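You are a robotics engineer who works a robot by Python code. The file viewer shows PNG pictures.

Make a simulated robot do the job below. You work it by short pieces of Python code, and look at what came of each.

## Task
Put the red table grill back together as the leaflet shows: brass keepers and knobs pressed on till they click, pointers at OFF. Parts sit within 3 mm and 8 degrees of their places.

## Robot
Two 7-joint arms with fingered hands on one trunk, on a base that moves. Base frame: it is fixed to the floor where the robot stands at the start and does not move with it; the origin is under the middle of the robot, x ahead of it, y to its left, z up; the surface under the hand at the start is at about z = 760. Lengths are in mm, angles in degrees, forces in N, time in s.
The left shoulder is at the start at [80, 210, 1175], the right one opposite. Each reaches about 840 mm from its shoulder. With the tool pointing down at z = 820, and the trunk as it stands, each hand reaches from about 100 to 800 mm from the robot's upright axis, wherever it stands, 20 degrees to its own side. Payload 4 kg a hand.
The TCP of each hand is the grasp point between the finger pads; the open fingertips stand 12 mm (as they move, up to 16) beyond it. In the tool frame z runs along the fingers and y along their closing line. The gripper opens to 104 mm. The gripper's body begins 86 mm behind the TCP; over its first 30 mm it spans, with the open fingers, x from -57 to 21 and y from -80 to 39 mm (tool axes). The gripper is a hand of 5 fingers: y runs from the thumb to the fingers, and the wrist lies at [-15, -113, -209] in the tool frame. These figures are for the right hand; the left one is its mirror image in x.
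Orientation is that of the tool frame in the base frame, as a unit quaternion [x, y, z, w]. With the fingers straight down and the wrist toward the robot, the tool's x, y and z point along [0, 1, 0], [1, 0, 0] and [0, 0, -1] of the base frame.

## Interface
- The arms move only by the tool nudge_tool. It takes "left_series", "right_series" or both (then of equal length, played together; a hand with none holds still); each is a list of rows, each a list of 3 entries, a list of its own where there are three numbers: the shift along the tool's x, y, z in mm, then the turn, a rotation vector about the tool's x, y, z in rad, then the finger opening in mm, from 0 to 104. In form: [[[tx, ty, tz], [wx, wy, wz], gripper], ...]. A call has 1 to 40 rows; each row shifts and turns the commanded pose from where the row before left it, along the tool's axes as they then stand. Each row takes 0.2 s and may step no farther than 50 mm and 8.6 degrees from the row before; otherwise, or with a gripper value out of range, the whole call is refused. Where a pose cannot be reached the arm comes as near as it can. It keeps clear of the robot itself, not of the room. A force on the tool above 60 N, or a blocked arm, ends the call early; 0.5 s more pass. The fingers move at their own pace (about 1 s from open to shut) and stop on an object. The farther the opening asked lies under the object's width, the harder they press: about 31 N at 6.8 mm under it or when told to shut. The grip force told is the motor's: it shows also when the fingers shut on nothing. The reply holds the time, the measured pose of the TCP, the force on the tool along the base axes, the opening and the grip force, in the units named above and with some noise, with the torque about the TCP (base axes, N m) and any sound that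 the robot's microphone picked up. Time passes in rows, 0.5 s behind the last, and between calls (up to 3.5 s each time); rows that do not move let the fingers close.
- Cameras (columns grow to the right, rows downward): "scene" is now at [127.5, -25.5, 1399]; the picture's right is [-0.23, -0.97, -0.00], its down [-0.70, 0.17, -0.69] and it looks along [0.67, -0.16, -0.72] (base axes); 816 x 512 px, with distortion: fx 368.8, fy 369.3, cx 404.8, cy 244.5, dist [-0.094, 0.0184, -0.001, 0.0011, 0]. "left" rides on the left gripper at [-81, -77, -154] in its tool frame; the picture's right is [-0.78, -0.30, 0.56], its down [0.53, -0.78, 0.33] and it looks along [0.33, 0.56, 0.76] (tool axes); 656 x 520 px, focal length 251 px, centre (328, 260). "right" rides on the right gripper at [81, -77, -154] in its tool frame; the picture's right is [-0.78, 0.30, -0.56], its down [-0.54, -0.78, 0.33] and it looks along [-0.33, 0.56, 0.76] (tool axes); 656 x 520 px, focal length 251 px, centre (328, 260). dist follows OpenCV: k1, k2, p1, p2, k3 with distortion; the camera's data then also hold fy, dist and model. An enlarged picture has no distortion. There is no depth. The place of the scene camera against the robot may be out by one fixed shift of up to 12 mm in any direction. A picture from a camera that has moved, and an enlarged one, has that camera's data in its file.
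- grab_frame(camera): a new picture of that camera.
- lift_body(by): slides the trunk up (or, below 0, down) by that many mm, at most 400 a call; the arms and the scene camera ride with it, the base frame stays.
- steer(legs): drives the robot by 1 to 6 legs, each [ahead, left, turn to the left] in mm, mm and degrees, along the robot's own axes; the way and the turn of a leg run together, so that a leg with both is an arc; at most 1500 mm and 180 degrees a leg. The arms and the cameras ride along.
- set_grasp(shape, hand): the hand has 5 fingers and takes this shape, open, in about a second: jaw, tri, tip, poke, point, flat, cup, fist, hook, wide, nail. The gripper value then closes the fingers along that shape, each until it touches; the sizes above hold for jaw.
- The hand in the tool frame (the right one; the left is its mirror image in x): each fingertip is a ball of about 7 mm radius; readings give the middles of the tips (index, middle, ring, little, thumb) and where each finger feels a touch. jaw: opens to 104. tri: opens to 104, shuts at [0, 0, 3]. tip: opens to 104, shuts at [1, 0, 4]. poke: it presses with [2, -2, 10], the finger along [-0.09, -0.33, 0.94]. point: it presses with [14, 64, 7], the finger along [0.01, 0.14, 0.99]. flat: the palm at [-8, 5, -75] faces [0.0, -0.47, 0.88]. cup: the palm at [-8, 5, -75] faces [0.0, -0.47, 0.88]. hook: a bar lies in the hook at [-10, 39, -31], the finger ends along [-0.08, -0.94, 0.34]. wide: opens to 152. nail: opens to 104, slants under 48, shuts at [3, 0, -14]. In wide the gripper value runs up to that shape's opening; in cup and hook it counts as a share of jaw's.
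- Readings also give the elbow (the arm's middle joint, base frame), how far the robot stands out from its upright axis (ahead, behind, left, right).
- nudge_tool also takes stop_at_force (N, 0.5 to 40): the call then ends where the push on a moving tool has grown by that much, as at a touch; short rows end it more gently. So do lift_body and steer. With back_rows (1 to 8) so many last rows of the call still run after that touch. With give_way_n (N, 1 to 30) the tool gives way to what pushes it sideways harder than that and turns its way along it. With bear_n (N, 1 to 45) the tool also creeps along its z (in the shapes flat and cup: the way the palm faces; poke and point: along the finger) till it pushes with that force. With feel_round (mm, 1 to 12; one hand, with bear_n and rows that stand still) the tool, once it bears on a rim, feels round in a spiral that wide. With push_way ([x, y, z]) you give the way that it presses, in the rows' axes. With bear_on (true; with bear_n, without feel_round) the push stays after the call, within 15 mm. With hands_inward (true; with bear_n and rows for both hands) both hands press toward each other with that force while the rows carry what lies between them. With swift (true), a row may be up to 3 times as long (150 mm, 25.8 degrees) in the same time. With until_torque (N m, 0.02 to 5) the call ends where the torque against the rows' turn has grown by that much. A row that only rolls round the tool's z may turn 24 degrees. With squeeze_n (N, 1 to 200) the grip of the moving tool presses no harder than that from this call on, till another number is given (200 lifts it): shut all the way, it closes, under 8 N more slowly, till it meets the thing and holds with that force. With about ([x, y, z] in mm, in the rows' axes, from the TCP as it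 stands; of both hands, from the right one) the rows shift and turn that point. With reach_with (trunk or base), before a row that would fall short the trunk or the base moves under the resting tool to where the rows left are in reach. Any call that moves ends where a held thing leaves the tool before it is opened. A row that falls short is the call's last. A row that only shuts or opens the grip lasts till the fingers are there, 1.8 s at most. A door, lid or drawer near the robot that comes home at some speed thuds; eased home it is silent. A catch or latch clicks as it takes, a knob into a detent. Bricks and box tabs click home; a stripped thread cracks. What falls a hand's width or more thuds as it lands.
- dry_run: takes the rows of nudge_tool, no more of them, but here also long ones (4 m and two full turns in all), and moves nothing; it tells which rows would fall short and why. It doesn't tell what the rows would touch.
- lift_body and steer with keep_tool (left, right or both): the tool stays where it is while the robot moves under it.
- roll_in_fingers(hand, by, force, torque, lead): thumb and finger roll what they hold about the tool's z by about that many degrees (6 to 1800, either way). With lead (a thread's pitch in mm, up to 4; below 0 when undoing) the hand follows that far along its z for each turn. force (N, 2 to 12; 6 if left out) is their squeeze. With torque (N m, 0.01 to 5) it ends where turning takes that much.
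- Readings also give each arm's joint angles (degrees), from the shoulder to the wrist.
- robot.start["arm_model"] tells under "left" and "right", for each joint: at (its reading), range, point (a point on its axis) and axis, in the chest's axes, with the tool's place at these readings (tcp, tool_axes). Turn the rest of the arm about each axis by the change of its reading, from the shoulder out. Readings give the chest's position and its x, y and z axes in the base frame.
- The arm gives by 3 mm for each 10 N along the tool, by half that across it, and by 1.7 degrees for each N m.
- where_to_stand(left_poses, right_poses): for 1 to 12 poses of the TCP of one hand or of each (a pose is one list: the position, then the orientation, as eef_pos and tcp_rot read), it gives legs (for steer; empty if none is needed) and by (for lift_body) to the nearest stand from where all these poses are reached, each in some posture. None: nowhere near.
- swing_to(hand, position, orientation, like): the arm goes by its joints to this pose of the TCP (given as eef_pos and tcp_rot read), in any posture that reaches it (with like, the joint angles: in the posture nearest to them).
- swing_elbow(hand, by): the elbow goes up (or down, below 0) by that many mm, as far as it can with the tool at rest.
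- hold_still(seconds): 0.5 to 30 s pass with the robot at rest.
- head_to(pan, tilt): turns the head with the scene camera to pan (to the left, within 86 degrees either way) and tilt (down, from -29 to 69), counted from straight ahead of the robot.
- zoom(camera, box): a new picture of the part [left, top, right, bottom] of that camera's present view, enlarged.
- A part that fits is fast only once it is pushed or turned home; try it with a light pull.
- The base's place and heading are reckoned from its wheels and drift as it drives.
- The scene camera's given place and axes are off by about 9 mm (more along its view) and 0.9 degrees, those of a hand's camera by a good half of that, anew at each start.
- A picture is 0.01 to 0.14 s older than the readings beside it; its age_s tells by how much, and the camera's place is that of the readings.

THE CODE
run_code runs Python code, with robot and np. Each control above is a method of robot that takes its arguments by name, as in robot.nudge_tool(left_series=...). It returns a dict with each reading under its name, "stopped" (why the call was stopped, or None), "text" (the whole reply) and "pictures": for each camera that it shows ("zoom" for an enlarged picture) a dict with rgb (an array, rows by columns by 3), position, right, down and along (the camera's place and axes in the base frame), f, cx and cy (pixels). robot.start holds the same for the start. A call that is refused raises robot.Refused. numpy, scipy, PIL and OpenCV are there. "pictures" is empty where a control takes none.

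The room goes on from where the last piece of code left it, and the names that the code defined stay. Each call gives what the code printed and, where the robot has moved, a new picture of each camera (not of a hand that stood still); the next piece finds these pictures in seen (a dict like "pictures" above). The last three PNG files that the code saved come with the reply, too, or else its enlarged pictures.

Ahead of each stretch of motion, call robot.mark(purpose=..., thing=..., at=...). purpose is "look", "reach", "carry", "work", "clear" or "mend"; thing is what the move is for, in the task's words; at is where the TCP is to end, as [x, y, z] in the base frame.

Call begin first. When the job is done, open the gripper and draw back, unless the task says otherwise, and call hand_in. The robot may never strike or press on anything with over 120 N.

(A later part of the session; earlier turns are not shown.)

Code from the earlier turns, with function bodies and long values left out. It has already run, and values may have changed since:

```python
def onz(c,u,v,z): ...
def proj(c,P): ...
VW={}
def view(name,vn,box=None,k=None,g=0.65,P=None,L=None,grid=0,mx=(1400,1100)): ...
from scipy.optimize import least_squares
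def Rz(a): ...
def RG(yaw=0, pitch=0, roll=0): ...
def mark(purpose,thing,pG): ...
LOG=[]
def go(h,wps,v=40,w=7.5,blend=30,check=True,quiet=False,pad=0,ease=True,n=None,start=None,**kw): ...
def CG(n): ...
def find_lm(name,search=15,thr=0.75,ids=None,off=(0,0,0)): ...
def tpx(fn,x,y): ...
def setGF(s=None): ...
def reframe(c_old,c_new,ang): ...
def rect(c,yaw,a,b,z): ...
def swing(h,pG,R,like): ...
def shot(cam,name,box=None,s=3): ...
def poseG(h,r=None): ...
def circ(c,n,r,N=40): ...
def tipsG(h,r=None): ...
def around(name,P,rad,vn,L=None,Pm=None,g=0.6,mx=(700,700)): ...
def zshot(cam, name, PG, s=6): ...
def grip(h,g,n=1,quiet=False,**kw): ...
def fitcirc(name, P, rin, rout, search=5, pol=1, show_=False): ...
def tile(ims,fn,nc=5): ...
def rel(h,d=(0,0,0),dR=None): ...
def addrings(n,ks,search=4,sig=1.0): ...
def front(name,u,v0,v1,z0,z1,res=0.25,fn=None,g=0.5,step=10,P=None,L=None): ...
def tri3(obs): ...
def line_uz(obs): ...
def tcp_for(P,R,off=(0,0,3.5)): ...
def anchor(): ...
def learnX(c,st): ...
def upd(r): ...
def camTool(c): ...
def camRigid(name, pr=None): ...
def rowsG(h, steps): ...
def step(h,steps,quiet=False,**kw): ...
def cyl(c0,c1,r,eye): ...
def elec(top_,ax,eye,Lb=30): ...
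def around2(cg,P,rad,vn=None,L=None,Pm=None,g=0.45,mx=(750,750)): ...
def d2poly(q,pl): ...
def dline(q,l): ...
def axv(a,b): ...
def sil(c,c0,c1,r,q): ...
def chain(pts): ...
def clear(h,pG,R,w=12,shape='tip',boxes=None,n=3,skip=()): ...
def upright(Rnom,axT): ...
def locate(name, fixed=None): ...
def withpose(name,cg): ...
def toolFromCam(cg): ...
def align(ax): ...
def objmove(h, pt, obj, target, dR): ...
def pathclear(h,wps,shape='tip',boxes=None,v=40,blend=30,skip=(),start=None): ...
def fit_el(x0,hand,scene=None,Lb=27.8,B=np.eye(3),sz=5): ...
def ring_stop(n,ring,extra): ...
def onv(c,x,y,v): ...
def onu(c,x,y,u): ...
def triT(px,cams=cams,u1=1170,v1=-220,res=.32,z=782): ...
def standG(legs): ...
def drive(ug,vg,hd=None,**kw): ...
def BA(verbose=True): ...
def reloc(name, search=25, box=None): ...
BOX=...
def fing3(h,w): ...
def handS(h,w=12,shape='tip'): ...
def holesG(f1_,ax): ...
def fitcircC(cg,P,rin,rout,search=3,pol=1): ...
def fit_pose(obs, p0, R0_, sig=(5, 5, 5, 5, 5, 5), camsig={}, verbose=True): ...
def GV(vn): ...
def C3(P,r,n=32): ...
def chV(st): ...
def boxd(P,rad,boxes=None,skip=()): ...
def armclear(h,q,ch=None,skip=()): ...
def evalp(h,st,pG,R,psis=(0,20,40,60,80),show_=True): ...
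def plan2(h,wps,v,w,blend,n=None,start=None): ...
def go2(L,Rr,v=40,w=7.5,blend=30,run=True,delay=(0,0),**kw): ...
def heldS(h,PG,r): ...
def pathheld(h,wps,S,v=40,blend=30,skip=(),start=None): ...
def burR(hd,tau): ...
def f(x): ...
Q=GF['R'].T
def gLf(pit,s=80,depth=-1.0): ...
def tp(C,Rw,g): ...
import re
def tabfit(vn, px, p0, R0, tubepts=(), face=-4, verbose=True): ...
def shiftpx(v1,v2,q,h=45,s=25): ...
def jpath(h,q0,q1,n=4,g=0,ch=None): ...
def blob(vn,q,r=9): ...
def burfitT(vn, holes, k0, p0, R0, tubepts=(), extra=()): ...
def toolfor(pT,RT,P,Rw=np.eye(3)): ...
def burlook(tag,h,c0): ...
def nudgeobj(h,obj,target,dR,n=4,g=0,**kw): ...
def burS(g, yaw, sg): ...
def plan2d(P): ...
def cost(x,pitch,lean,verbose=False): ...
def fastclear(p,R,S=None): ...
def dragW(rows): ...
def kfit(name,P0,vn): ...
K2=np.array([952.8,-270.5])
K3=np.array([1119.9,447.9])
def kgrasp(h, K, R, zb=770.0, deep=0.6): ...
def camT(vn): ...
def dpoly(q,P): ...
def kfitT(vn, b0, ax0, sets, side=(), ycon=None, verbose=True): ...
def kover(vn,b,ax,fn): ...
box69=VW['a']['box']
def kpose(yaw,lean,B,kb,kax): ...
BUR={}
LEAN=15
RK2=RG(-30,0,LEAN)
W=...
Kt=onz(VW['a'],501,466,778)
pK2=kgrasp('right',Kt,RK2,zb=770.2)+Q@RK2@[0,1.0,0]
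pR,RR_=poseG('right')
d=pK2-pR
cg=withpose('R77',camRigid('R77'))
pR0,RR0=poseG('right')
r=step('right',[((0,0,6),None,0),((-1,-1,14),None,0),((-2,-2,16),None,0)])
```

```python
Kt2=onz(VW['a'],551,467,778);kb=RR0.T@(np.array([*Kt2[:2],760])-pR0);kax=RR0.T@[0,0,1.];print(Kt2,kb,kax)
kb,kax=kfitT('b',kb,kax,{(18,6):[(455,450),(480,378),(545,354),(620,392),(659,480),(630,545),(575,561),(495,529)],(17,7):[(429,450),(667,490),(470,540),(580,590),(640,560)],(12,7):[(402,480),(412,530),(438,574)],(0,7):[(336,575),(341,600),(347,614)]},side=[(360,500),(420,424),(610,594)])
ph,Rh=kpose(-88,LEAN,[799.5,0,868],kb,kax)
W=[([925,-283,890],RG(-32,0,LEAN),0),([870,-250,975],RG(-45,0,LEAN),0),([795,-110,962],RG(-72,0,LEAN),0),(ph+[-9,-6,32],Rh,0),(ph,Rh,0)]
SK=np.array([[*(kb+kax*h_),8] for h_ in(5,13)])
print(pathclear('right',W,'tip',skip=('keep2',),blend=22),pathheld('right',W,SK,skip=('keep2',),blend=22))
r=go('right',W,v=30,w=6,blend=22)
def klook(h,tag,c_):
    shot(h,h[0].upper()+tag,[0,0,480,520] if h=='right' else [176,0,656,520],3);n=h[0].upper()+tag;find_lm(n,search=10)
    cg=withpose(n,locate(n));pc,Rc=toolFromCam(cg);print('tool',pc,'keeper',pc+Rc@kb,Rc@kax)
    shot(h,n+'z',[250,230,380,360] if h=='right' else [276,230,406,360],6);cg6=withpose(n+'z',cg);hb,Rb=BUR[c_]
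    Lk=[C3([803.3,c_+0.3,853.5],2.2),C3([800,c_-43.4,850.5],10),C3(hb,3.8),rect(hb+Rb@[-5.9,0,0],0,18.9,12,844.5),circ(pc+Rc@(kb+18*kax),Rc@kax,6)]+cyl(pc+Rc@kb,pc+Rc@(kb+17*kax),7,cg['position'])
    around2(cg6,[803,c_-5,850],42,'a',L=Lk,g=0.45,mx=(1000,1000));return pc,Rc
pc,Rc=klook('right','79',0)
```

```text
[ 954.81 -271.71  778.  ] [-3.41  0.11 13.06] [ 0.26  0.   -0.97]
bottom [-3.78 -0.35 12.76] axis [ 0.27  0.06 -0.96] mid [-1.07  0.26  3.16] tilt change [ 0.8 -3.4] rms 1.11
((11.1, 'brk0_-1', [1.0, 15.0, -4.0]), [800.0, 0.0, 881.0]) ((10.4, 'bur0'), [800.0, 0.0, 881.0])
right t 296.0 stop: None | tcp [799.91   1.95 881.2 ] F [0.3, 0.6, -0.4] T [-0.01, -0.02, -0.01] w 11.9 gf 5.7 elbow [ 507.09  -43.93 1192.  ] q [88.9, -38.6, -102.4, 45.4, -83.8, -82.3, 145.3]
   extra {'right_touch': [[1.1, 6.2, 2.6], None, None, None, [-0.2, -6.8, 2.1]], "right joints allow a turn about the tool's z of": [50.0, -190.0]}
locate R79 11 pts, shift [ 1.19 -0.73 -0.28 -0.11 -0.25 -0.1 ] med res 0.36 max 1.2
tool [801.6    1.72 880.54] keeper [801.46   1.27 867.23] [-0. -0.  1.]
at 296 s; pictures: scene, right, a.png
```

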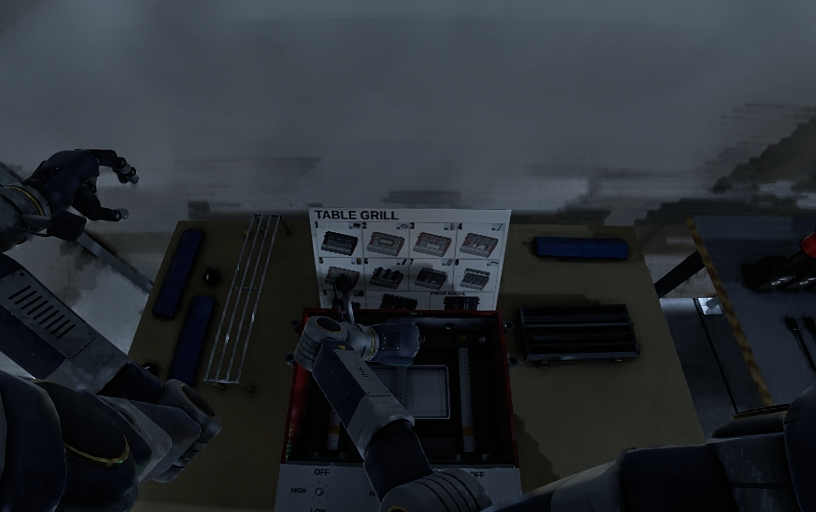

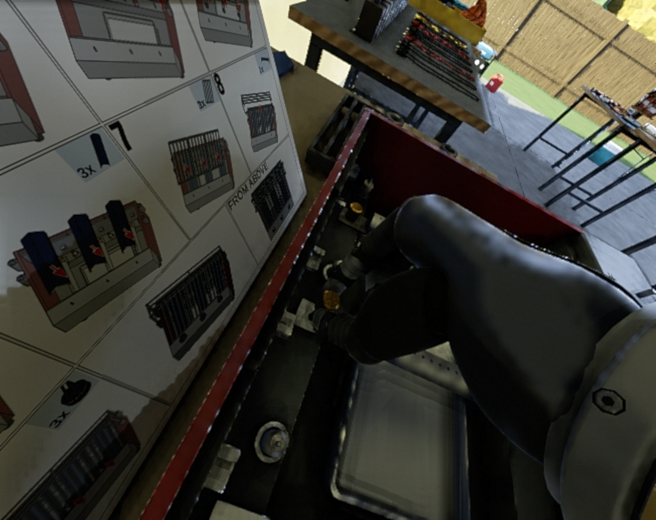

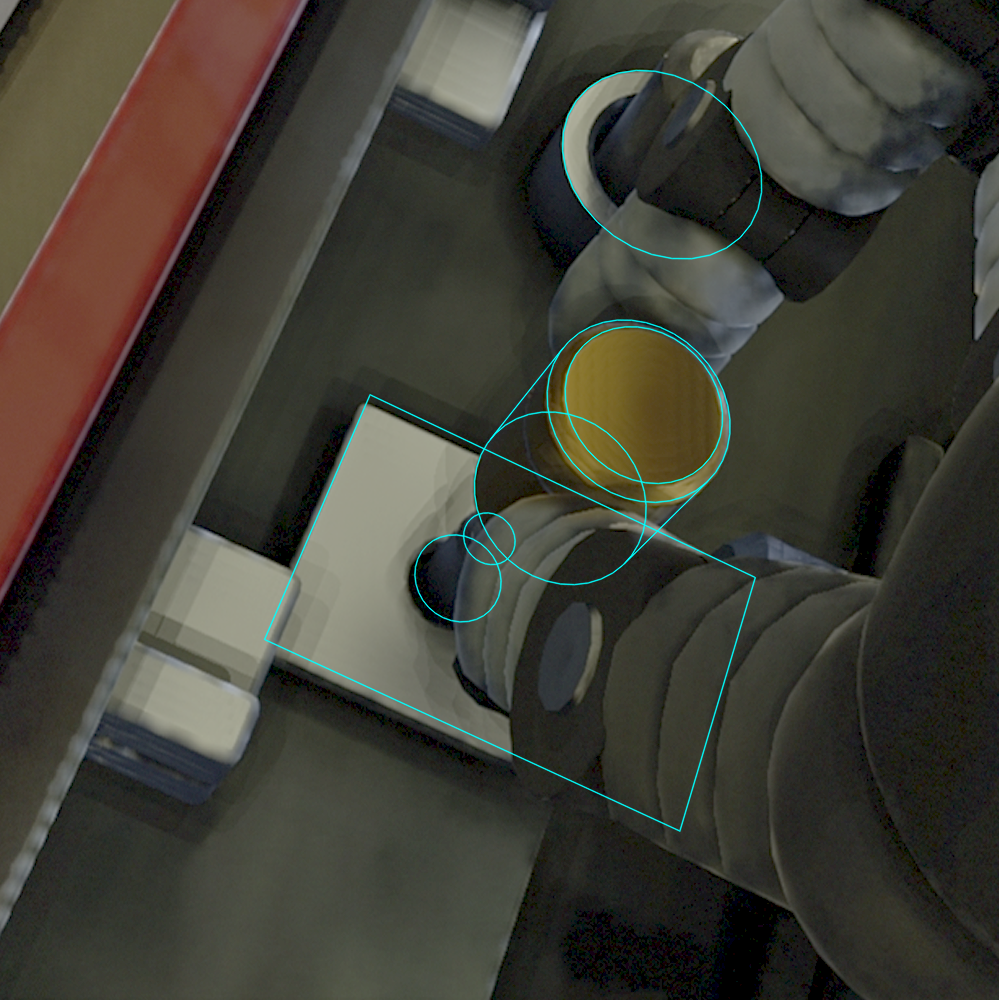

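```python
def kdown(h,pc,Rc,tgt):
    B=pc+Rc@kb;d=np.array([*tgt,0])-[B[0],B[1],0];dz=B[2]-856
    mark('work','brass keeper',pc+d+[0,0,844.5-B[2]]);z0=poseG(h)[0][2]
    r=step(h,[(d*.6+[0,0,-dz*.35],None,0),(d*.4+[0,0,-dz*.4],None,0),((0,0,-dz*.25),None,0)]+[((0,0,-1.5),None,0)]*7,stop_at_force=2.5)
    zb=B[2]+poseG(h)[0][2]-z0;print('bottom at',zb,r.get('heard'));return r,zb
def kpress(h,n=6):
    grip(h,0,squeeze_n=24,quiet=True)
    r=step(h,[((0,0,-1.2),None,0)]*n,stop_at_force=16);print('HEARD',r.get('heard'))
    if r.get('heard'):
        r2=step(h,[((0,0,2.2),None,0)]*3+[((0,0,0),None,0)]*2);print('PULL',r2.get(h+'_mean force'),r2.get('heard'))
    return r
r,zb=kdown('right',pc,Rc,[803.5,0.6])
if r['stopped'] is None and zb<848: kpress('right')
shot('right','R80',[260,240,390,370],6);view(CG('R80'),'b',box69,g=0.45,mx=(1000,1000));kover('b',kb,kax,'b')
```

```text
right t 298.3 stop: None | tcp [802.18   1.07 857.7 ] F [0.3, 0.6, -0.3] T [0.02, 0.01, 0.01] w 13.0 gf 6.0 elbow [ 515.38  -43.33 1192.1 ] q [93.0, -38.3, -103.6, 39.1, -85.2, -79.9, 149.0]
   extra {'right_touch': [[1.2, 5.8, 3.2], None, None, None, [-0.1, -8.2, 2.2]], "right joints allow a turn about the tool's z of": [40.0, -360.0]}
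bottom at 843.7298585691708 None
right t 300.3 stop: None | tcp [803.01   2.3  855.6 ] F [-1.6, -0.4, 12.7] T [0.06, 0.02, 0.0] w 9.7 gf 24.5 elbow [ 522.58  -39.09 1194.6 ] q [94.3, -38.5, -104.1, 37.3, -85.9, -79.5, 150.1]
   extra {'right_touch': [[1.5, 6.7, 2.0], None, None, None, [-1.5, -8.1, 2.8]], "right joints allow a turn about the tool's z of": [30.0, -360.0]}
HEARD None
at 300 s; pictures: scene, right, b.png
```

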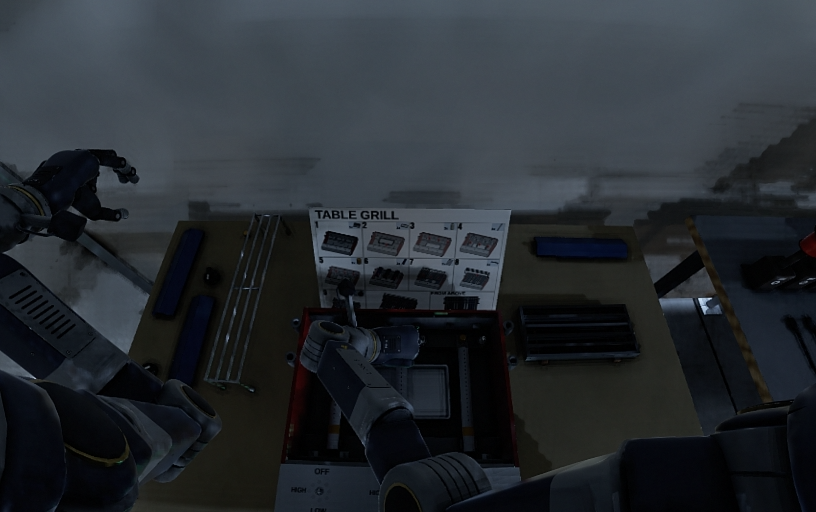

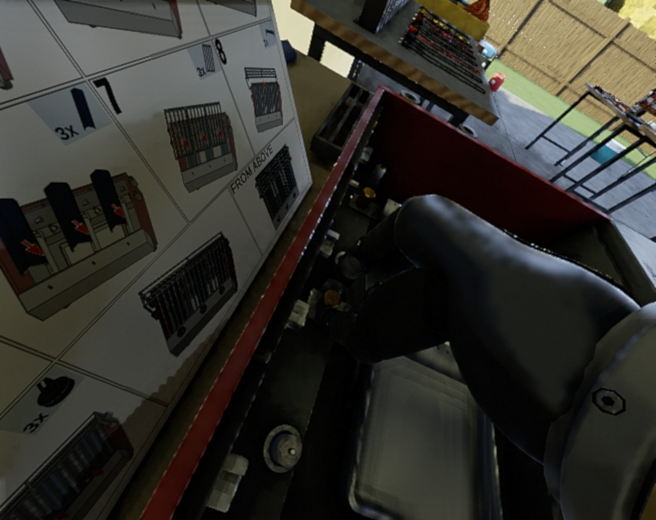

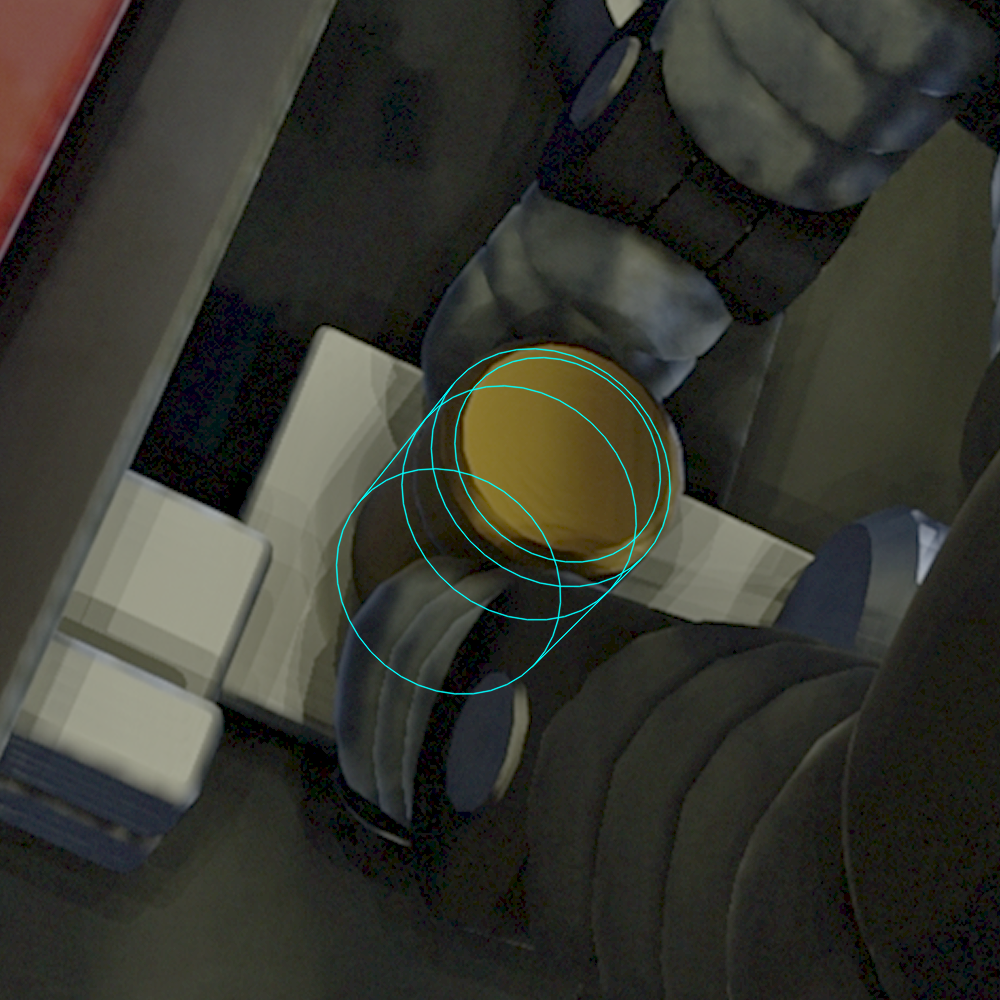

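```python
print([re.findall(r'heard.*',t) for t in LOG[-3:]])
if not any('heard' in t for t in LOG[-3:]):
    r=step('right',[((0,0,-1.0),None,0)]*5,stop_at_force=12);print('HEARD',r.get('heard'),r['right_fingertips'])
```

```text
[[], [], []]
right t 301.5 stop: None | tcp [801.66   2.79 855.3 ] F [-2.4, -0.1, 20.4] T [0.14, 0.01, -0.03] w 9.7 gf 24.1 elbow [ 521.34  -40.32 1195.2 ] q [94.7, -38.6, -104.2, 36.7, -86.2, -79.3, 150.6]
   extra {'right_touch': [[2.0, 6.9, 2.8], None, None, None, [-1.6, -7.4, 4.0]], "right joints allow a turn about the tool's z of": [20.0, -360.0]}
HEARD None [[0.4, 12.2, 4.3], [-8.0, -2.2, -58.0], [-26.1, -3.9, -65.9], [-36.8, -5.4, -70.8], [-0.2, -10.5, 1.7]]
at 302 s; pictures: scene
```

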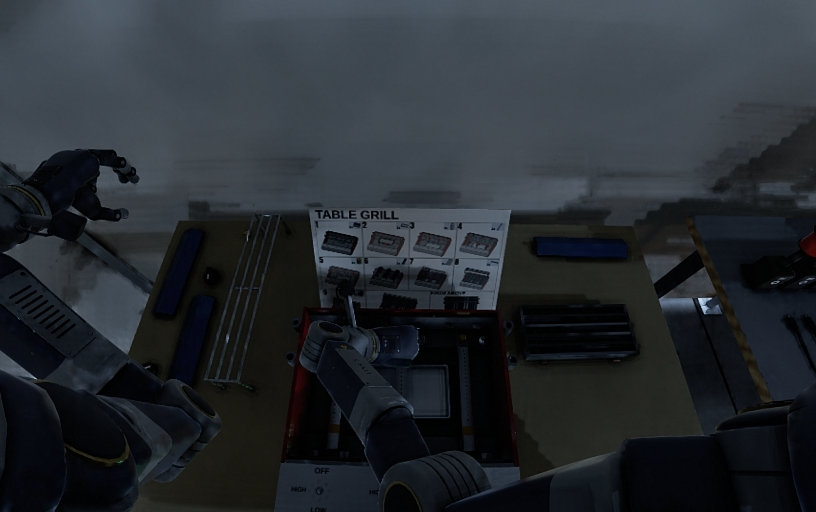

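```python
shot('right','R81',[0,0,480,520],3);find_lm('R81',search=10);cg=withpose('R81',locate('R81'))
shot('right','R81z',[260,240,390,370],6);cg6=withpose('R81z',cg)
def kL(c_,cg,dv=0.4,z=844.5): 
    b=np.array([803.5,c_+dv,z]);hb,Rb=BUR[c_]
    return [circ(b+[0,0,18],[0,0,1],6),circ(b+[0,0,12],[0,0,1],7),rect(hb+Rb@[-5.9,0,0],0,18.9,12,844.5)]+cyl(b,b+[0,0,17],7,cg['position'])
around2(cg6,[803.5,0,853],22,'a',g=0.4,mx=(900,900))
around2(cg6,[803.5,0,853],22,'b',L=kL(0,cg),g=0.4,mx=(900,900))
shot('left','L81',[400,100,656,400],3)
view(CG('L81'),'c',g=0.5,mx=(900,900))
```

```text
locate R81 10 pts, shift [ 1.4  -1.21 -0.    0.05 -0.16 -0.05] med res 0.26 max 1.4
at 302 s; pictures: a.png, b.png, c.png
```

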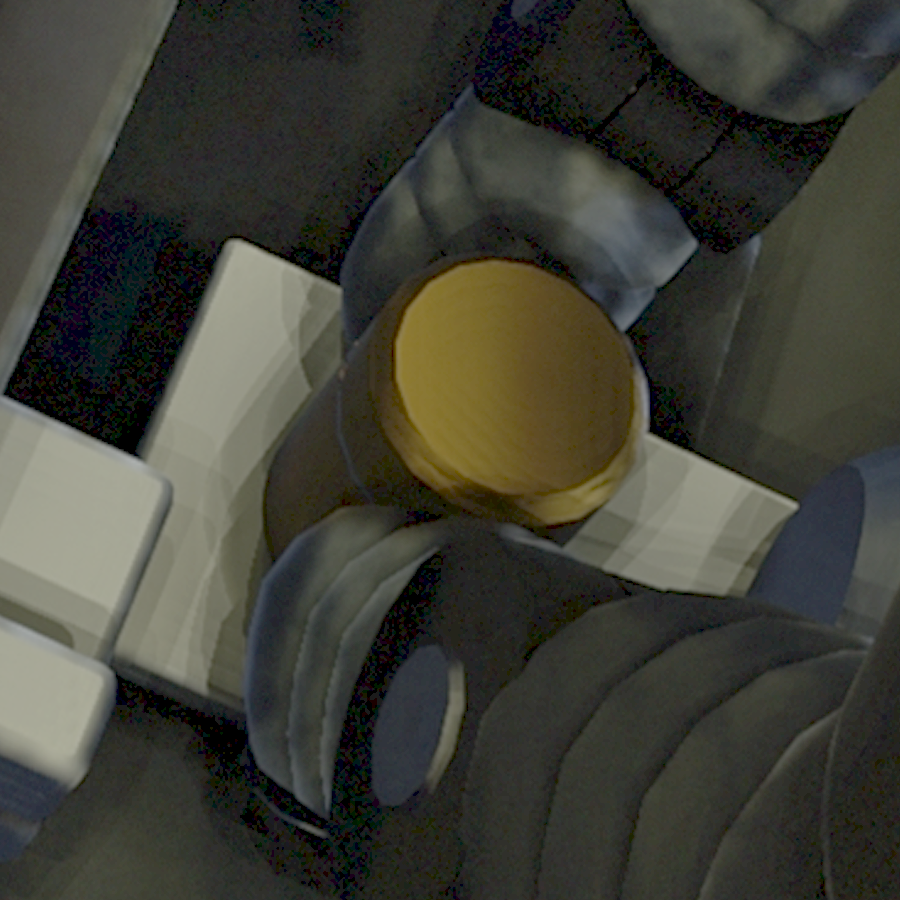

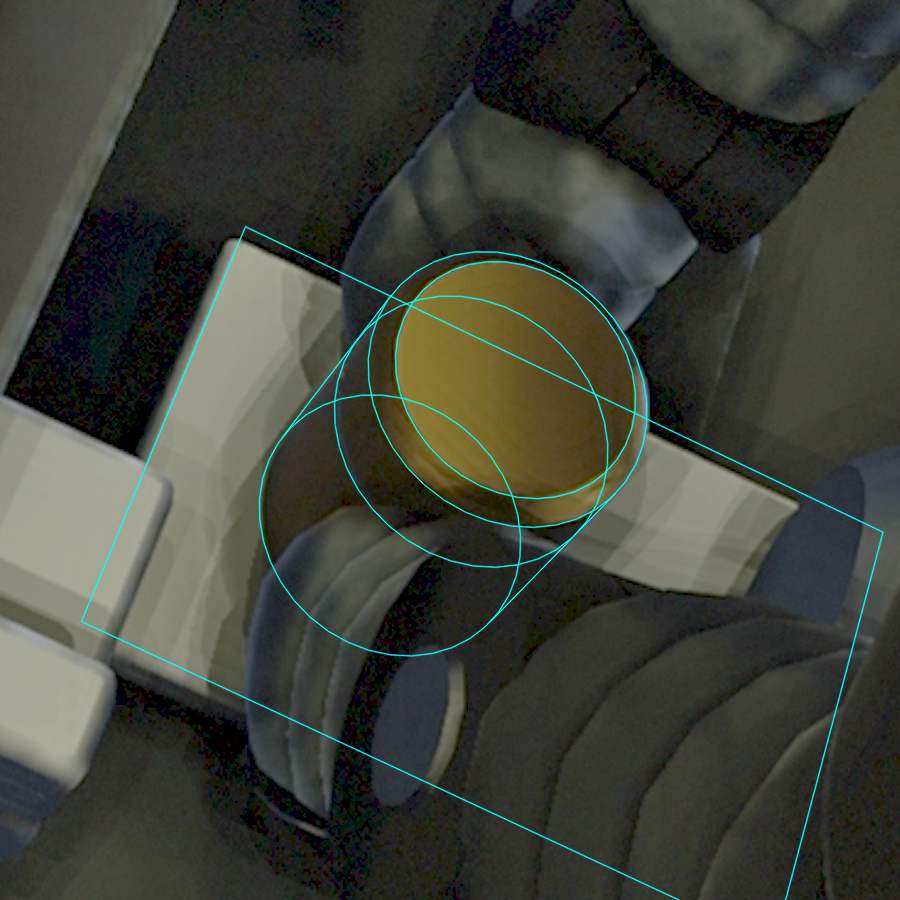

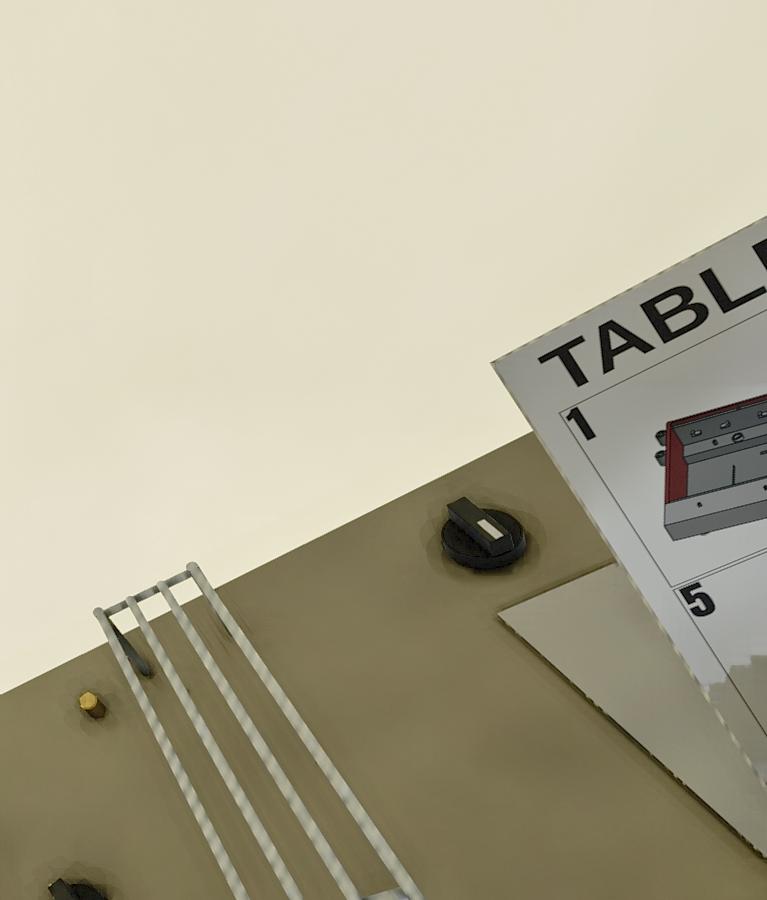

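```python
r=step('right',[((0,0,3.3),None,0)]*4+[((0,0,1.0),None,0)]+[((0,0,0),None,0)]*2)
print('PULL',r.get('right_mean force'),r.get('heard'),r['right_fingertips'])
```

```text
right t 303.1 stop: None | tcp [801.72   1.68 859.1 ] F [1.1, 1.5, -0.7] T [-0.01, -0.04, -0.04] w 8.9 gf 24.2 elbow [ 515.42  -39.71 1190.2 ] q [92.8, -38.4, -103.3, 39.5, -85.3, -79.9, 148.7]
   extra {'left_mean force': [0.26, 0.32, -0.17], 'right_mean force': [0.58, 0.36, -0.92], 'right_touch': [[0.8, 6.1, 2.9], None, None, None, [-1.4, -6.4, 0.9]], "right joints allow a turn about the tool's z of": [40.0, -360.0]}
PULL [0.58, 0.36, -0.92] None [[2.7, 9.6, 3.9], [-8.0, -2.2, -58.0], [-26.1, -3.9, -65.9], [-36.8, -5.4, -70.8], [-4.1, -10.0, 1.0]]
at 303 s; pictures: scene, right
```

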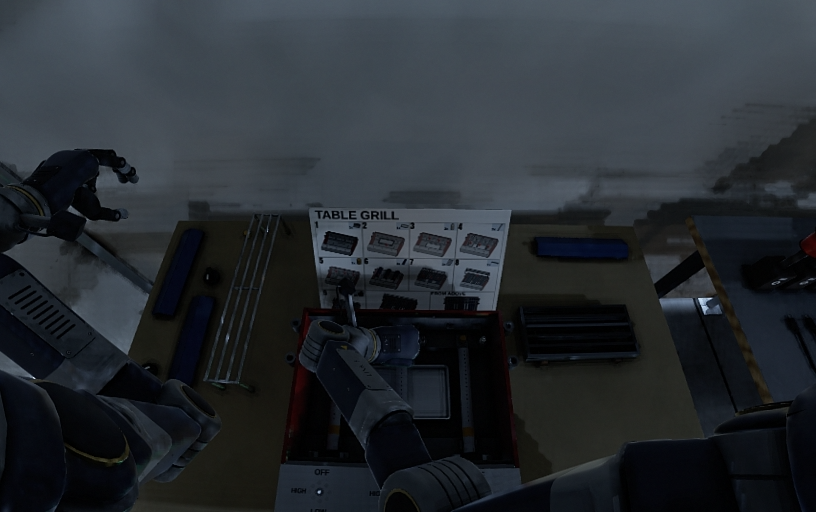

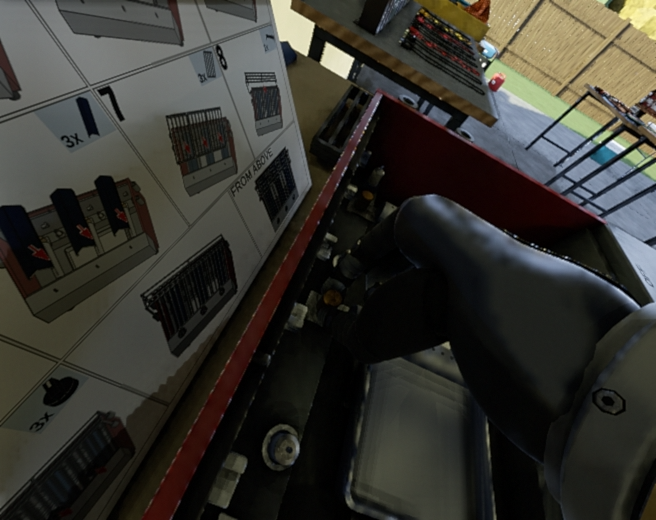

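```python
mark('work','brass keeper',[802.6,0.5,874])
r=grip('right',20,quiet=True,squeeze_n=20)
r=step('right',[((0,0,7),None,20),((0,-0.5,8),None,20),((0,0,4.5),None,18),((0,0,0),None,0)])
print(r['right_fingertips'])
shot('right','R82',[0,0,480,520],3);find_lm('R82',search=10);cg=withpose('R82',locate('R82'));pc,Rc=toolFromCam(cg);print(pc,pc+np.array(r['right_fingertips'])[[0,4]]@Rc.T)
shot('right','R82z',[260,240,390,370],6);cg6=withpose('R82z',cg)
around2(cg6,[803.5,0,858],26,'b',L=kL(0,cg),g=0.4,mx=(900,900))
```

```text
right t 306.6 stop: None | tcp [804.37   2.64 879.  ] F [0.2, 0.1, -0.3] T [0.01, -0.04, 0.06] w 0.0 gf 19.5 elbow [ 504.31  -39.77 1195.5 ] q [89.2, -38.7, -102.0, 45.5, -84.1, -81.9, 145.0]
   extra {"right joints allow a turn about the tool's z of": [50.0, -190.0]}
[[1.5, 1.9, 3.3], [-9.1, -4.5, -50.3], [-25.3, -6.8, -58.4], [-35.9, -8.6, -64.2], [-1.6, -7.2, 4.3]]
locate R82 11 pts, shift [-0.2  -2.69  1.1  -0.11 -0.05 -0.01] med res 0.3 max 2.7
[804.18   0.28 879.91] [[806.6   -1.7  877.27]
 [803.57   7.17 874.91]]
at 308 s; pictures: scene, right, b.png
```

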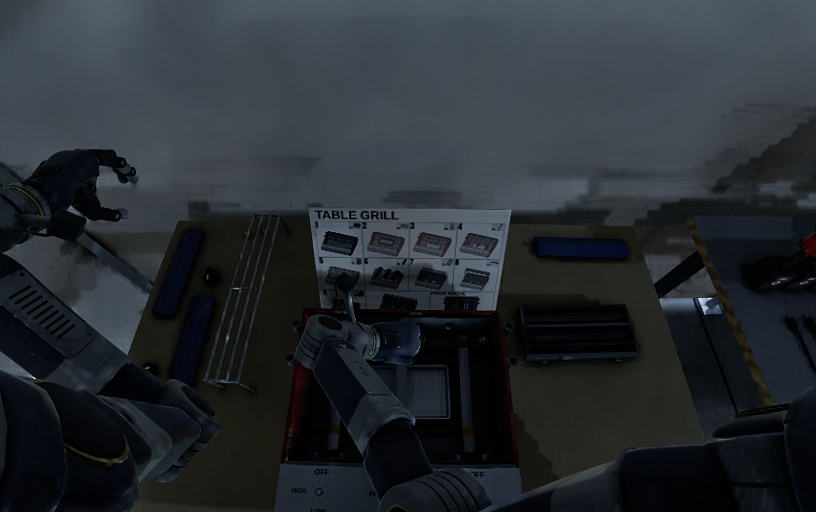

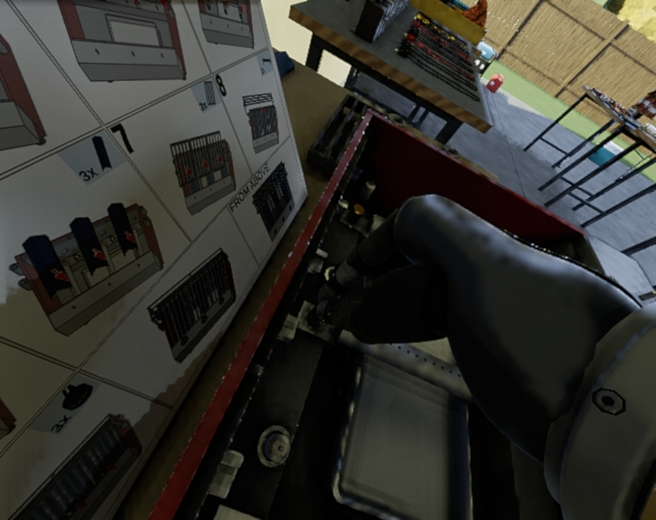

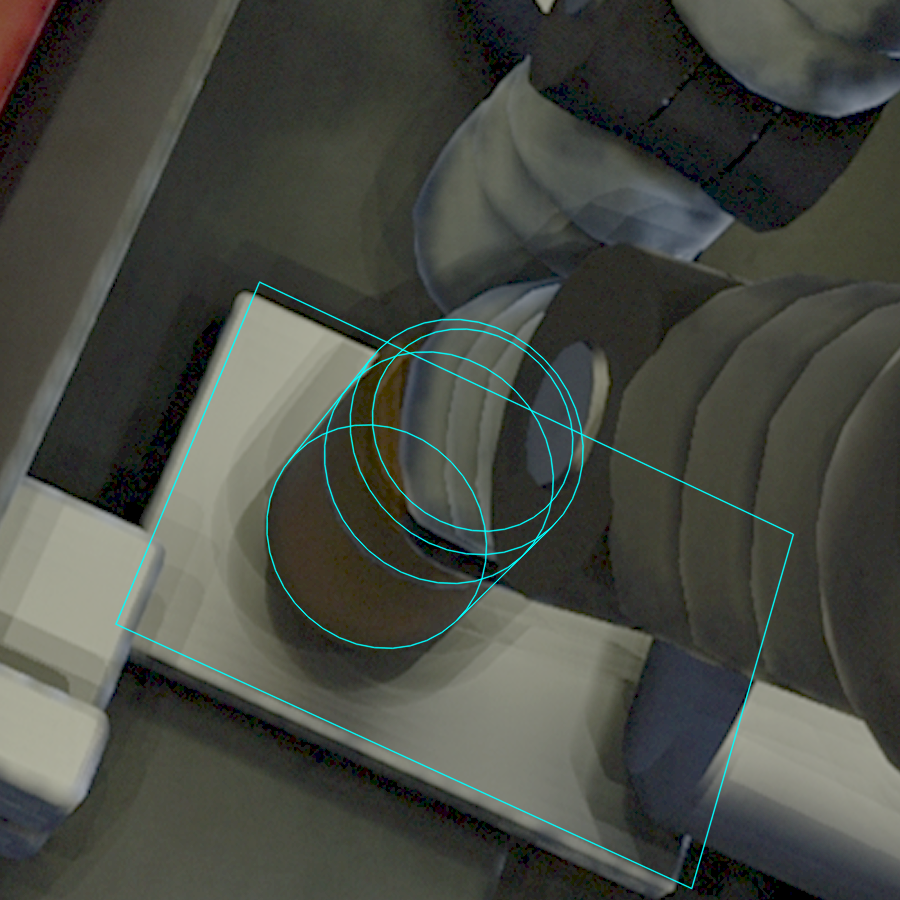

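```python
r=step('right',[((-0.8,-2,-1),None,0),((-0.4,-1,-2),None,0)]+[((0,0,-2),None,0)]*7,stop_at_force=22)
print('HEARD',r.get('heard'),r['right_fingertips'])
```

```text
right t 310.1 stop: stopped in row 9 (right hand): the force on the tool changed by as much as was asked; the commanded pose now lies on the row's line, as far along as the tool got | tcp [803.32   0.22 875.4 ] F [1.6, 1.7, 3.4] T [0.03, -0.02, -0.01] w 0.0 gf 6.3 elbow [ 508.19  -42.11 1194.7 ] q [89.7, -38.4, -102.1, 44.3, -84.5, -81.1, 146.2]
   extra {"right joints allow a turn about the tool's z of": [50.0, -190.0], 'heard': 'snap', 'stopped in row 9 (right hand)': "the force on the tool changed by as much as was asked; the commanded pose now lies on the row's line, as far along as the tool got"}
HEARD snap [[1.9, 0.2, 3.0], [-9.5, -2.7, -52.9], [-24.9, -6.4, -60.3], [-36.0, -8.1, -65.4], [-5.5, -3.4, 2.7]]
at 310 s; pictures: scene, right
```

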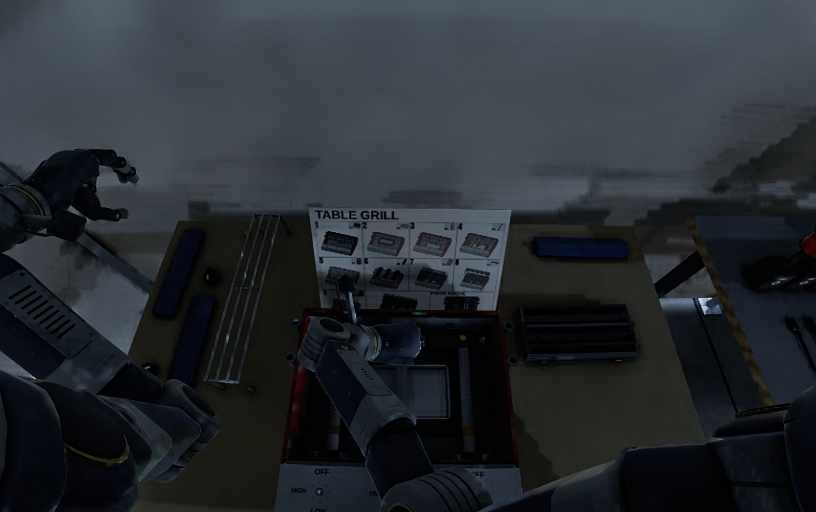

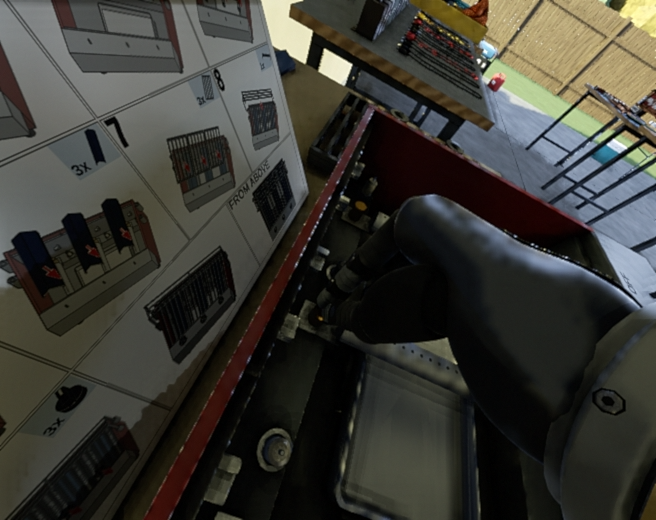

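```python
r=step('right',[((-0.3,1.5,3),None,20),((-0.4,1.2,0),None,20)],quiet=True)
r=grip('right',20,quiet=True)
r=step('right',[((0,0,-6),None,20),((0,0,-9),None,20),((0,0,-5),None,19),((0,0,0),None,0)],squeeze_n=14)
r=step('right',[((0,0,1.2),None,0)]*2+[((0,0,0),None,0)]*2)
print('PULL',r.get('right_mean force'),r.get('heard'),r['right_fingertips'])
```

```text
right t 316.0 stop: None | tcp [800.83   1.56 855.4 ] F [0.1, 1.7, -0.6] T [0.04, 0.01, 0.04] w 6.0 gf 13.8 elbow [ 516.54  -39.23 1189.8 ] q [92.9, -38.3, -102.9, 38.8, -85.7, -79.4, 149.3]
   extra {'right_touch': [[0.3, 6.4, 2.8], None, None, None, [0.1, -6.8, 4.5]], "right joints allow a turn about the tool's z of": [40.0, -360.0]}
right t 316.9 stop: None | tcp [800.09  -0.89 855.1 ] F [0.3, 2.1, -6.1] T [0.01, 0.02, -0.01] w 5.6 gf 14.2 elbow [ 513.19  -40.67 1191.5 ] q [92.7, -38.3, -102.8, 39.1, -85.6, -79.6, 149.1]
   extra {'left_mean force': [-0.2, 0.12, -0.13], 'right_mean force': [0.51, 1.9, -4.97], 'right_touch': [[1.5, 5.6, 4.7], None, None, None, [-0.3, -7.9, 3.0]], "right joints allow a turn about the tool's z of": [40.0, -360.0]}
PULL [0.51, 1.9, -4.97] None [[0.8, 9.6, 4.0], [-7.5, -1.4, -58.0], [-25.3, -5.4, -64.6], [-36.2, -6.1, -70.6], [-0.5, -12.2, 2.7]]
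at 317 s; pictures: scene, right
```

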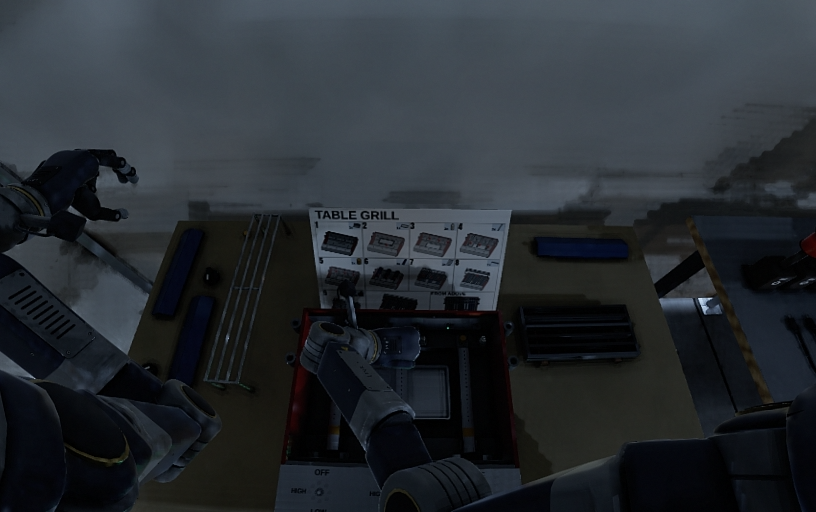

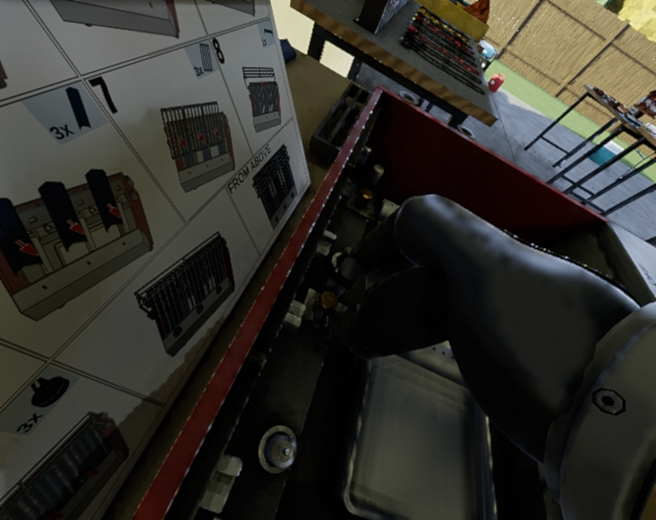

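```python
ims=[]
for n in('R62','R44','R61','S43'):
    cg=CG(n);v=around2(cg,[1093,-366,772],42,'t_'+n,g=0.55,mx=(700,700));ims.append(v['img'])
tile(ims,'a',2)
```

```text
at 317 s; pictures: t_R61.png, t_S43.png, a.png
```

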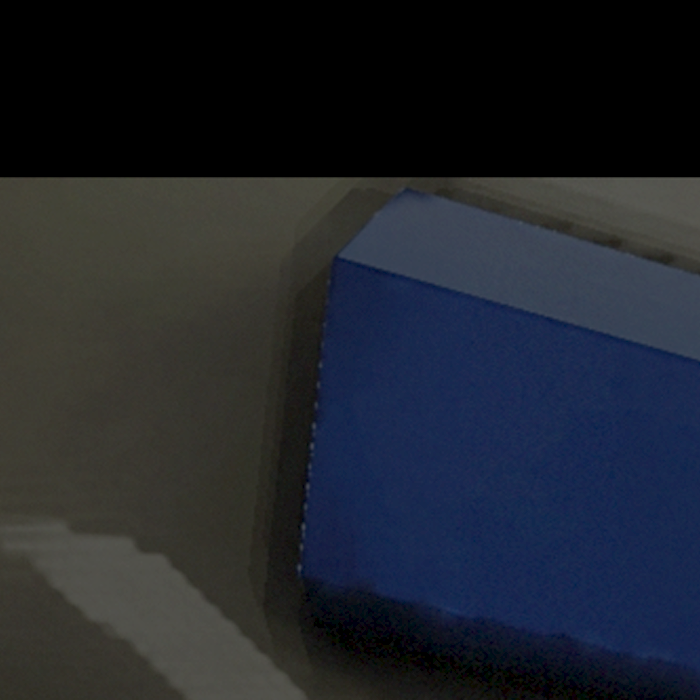

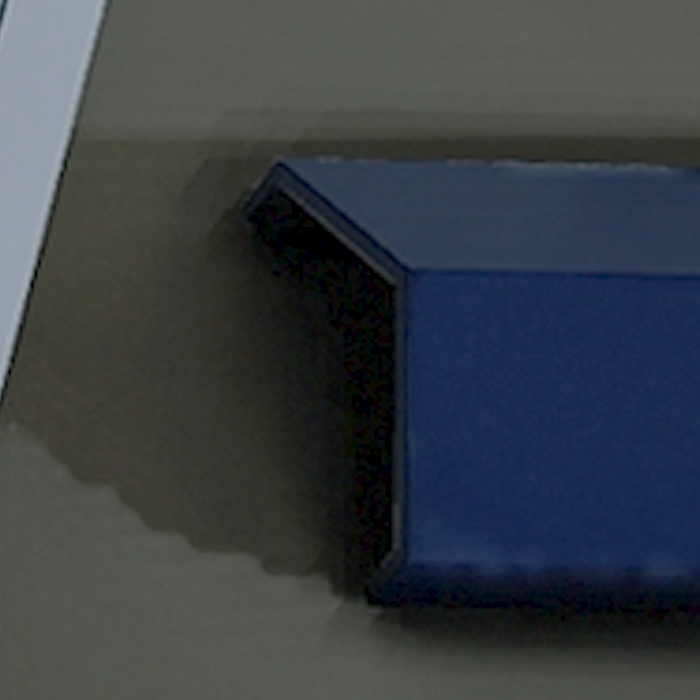

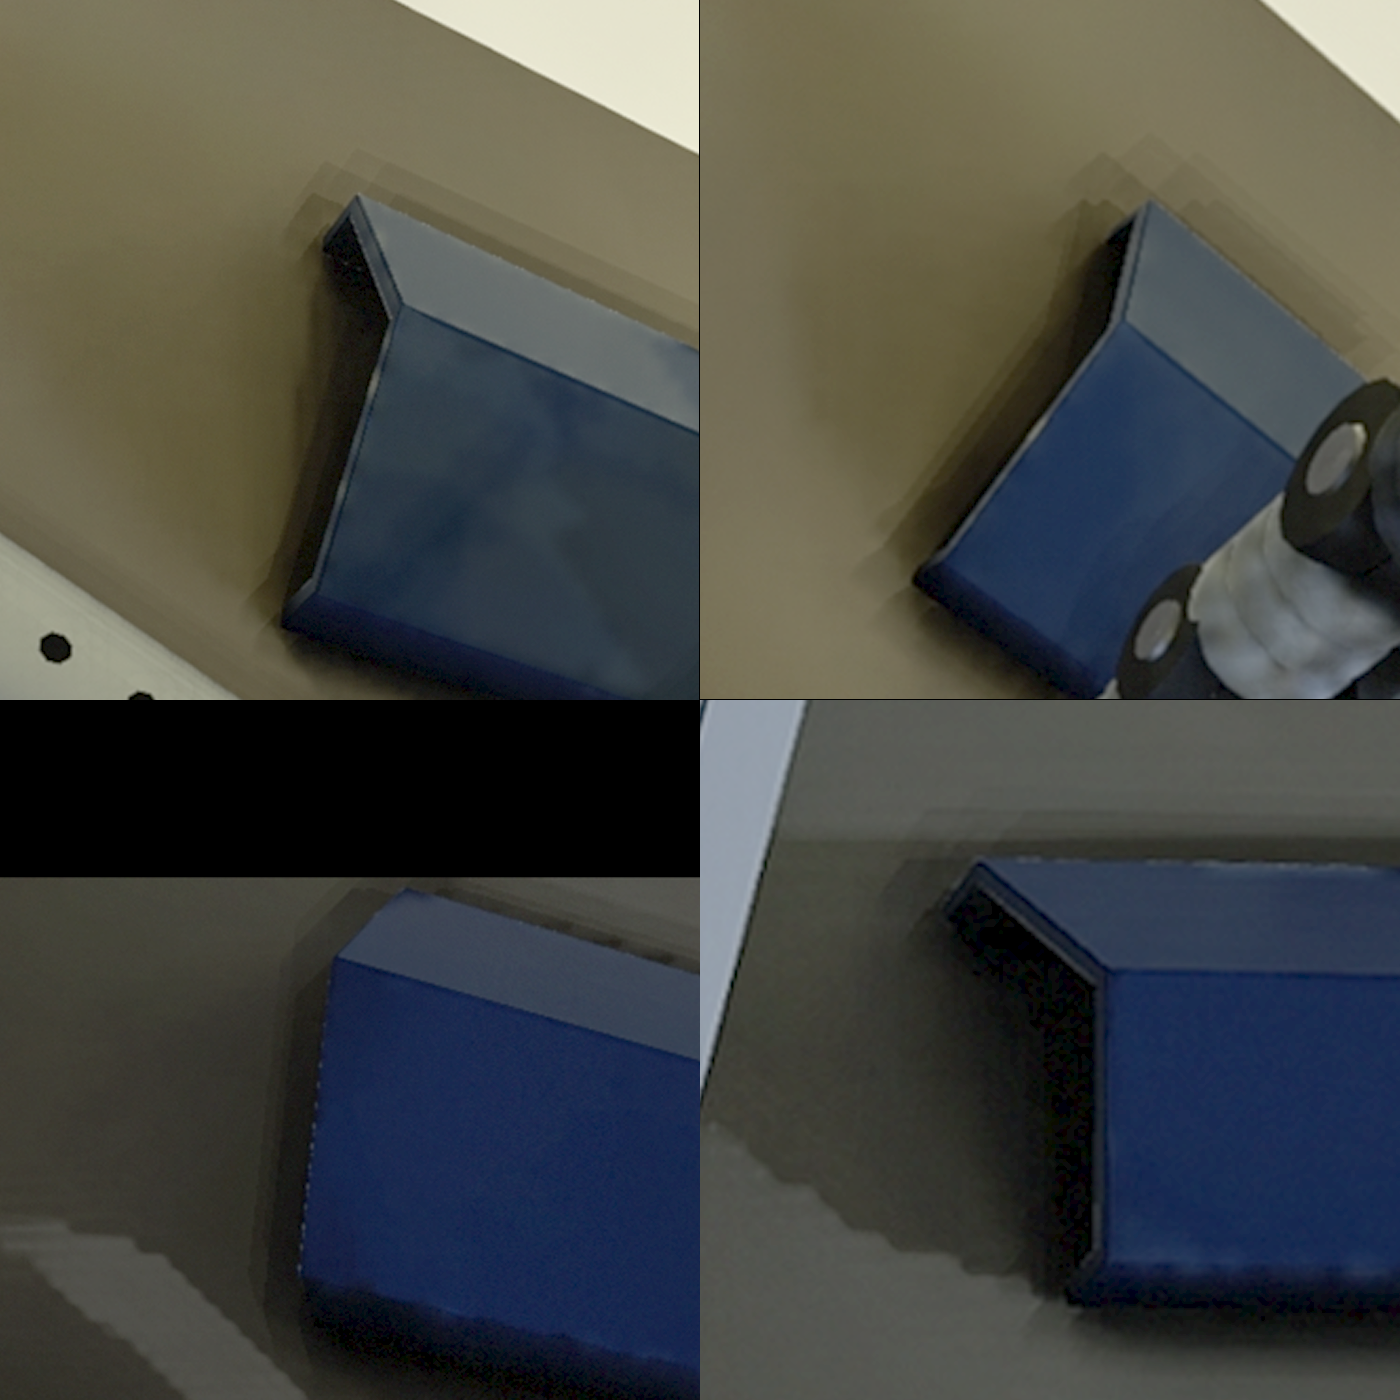

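```python
def fitsec(vn,px):
    c=VW[vn]
    def f(x):
        u0,v0,yaw,w,hl,hr=x;R=Rz(yaw);P=np.array([[w,0,0],[w,0,hl],[0,0,hr],[-w,0,hl],[-w,0,0]])@R.T+[u0,v0,760]
        return np.concatenate([proj(c,p)[0]-q for p,q in zip(P,px) if q is not None]+[[(yaw+0.9)*3]])
    s=least_squares(f,[1093,-366,-0.9,30,9,27]);print(vn,s.x.round(2),np.abs(s.fun).max().round(1))
fitsec('t_R62',[(324,237),(357,196),(402,305),(317,594),(282,626)])
fitsec('t_S43',[(245,208),(281,158),(411,270),(407,565),(367,603)])
fitsec('t_R44',[(413,231),(449,201),(426,322),(251,556),(213,582)])
# reach for keeper 3 and tent C
for z in(1290,1275):
    st=(448,-13.5,0,z);print('==',z)
    for yaw in(0,25,45):
        R=RG(yaw,0,-15);p=kgrasp('left',K3,R);print('keep3',yaw,clear('left',p,R,26,'tip',skip=('table',),n=1));evalp('left',st,p,R,(20,))
    for v_ in(-494,-470): print('tentC',v_);evalp('right',st,[1092,v_,771],RG(0,0,0),(20,))
    print('tentA');evalp('left',st,[999,612,771],RG(90,0,0),(20,));evalp('left',st,[999,612,771],RG(-90,0,0),(20,))
    print('tentB');evalp('left',st,[794,517,771],RG(90,0,0),(20,));evalp('left',st,[794,517,771],RG(-90,0,0),(20,))
```

```text
t_R62 [1089.81 -365.88   -0.97   29.41    9.22   26.27] 1.3
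t_S43 [1093.89 -366.54   -1.53   29.9     9.34   26.73] 3.4
t_R44 [1092.41 -368.33   -0.83   29.17   10.     26.86] 2.2
== 1290
keep3 0 [(34.5, 'rack', [-5.0, 19.0, -87.0])]
   too far
keep3 25 [(18.2, 'rack', [0.0, -38.0, -69.0])]
   too far
keep3 45 [(4.1, 'rack', [0.0, -37.0, -75.0])]
   too far
tentC -494
   too far
tentC -470
   too far
tentA
   too far
   too far
tentB
   psi 20 q [ 89.  16. -65.  76. -21. -68.  72.] err 0.0 margin 18(j1) arm (43.1, 'front') E [509. 273. 999.]
   too far
== 1275
keep3 0 [(34.5, 'rack', [-5.0, 19.0, -87.0])]
   too far
keep3 25 [(18.2, 'rack', [0.0, -38.0, -69.0])]
   too far
keep3 45 [(4.1, 'rack', [0.0, -37.0, -75.0])]
   psi 20 q [ 27.  56. -21.   7.  16. -23.  29.] err 0.3 margin 5(j4) arm (67.4, 'rack') E [ 737.  312. 1093.]
tentC -494
   too far
tentC -470
   too far
tentA
   too far
   too far
tentB
   psi 20 q [ 90.  16. -66.  79. -20. -71.  71.] err 0.0 margin 17(j1) arm (34.3, 'front') E [508. 275. 984.]
   psi 20 q [  59.   56.  -21.   10.   39.  -96. -148.] err 0.0 margin 8(j4) arm (152.4, 'rack') E [ 643.  405. 1090.]
at 317 s; pictures: none, as the robot has not moved
```

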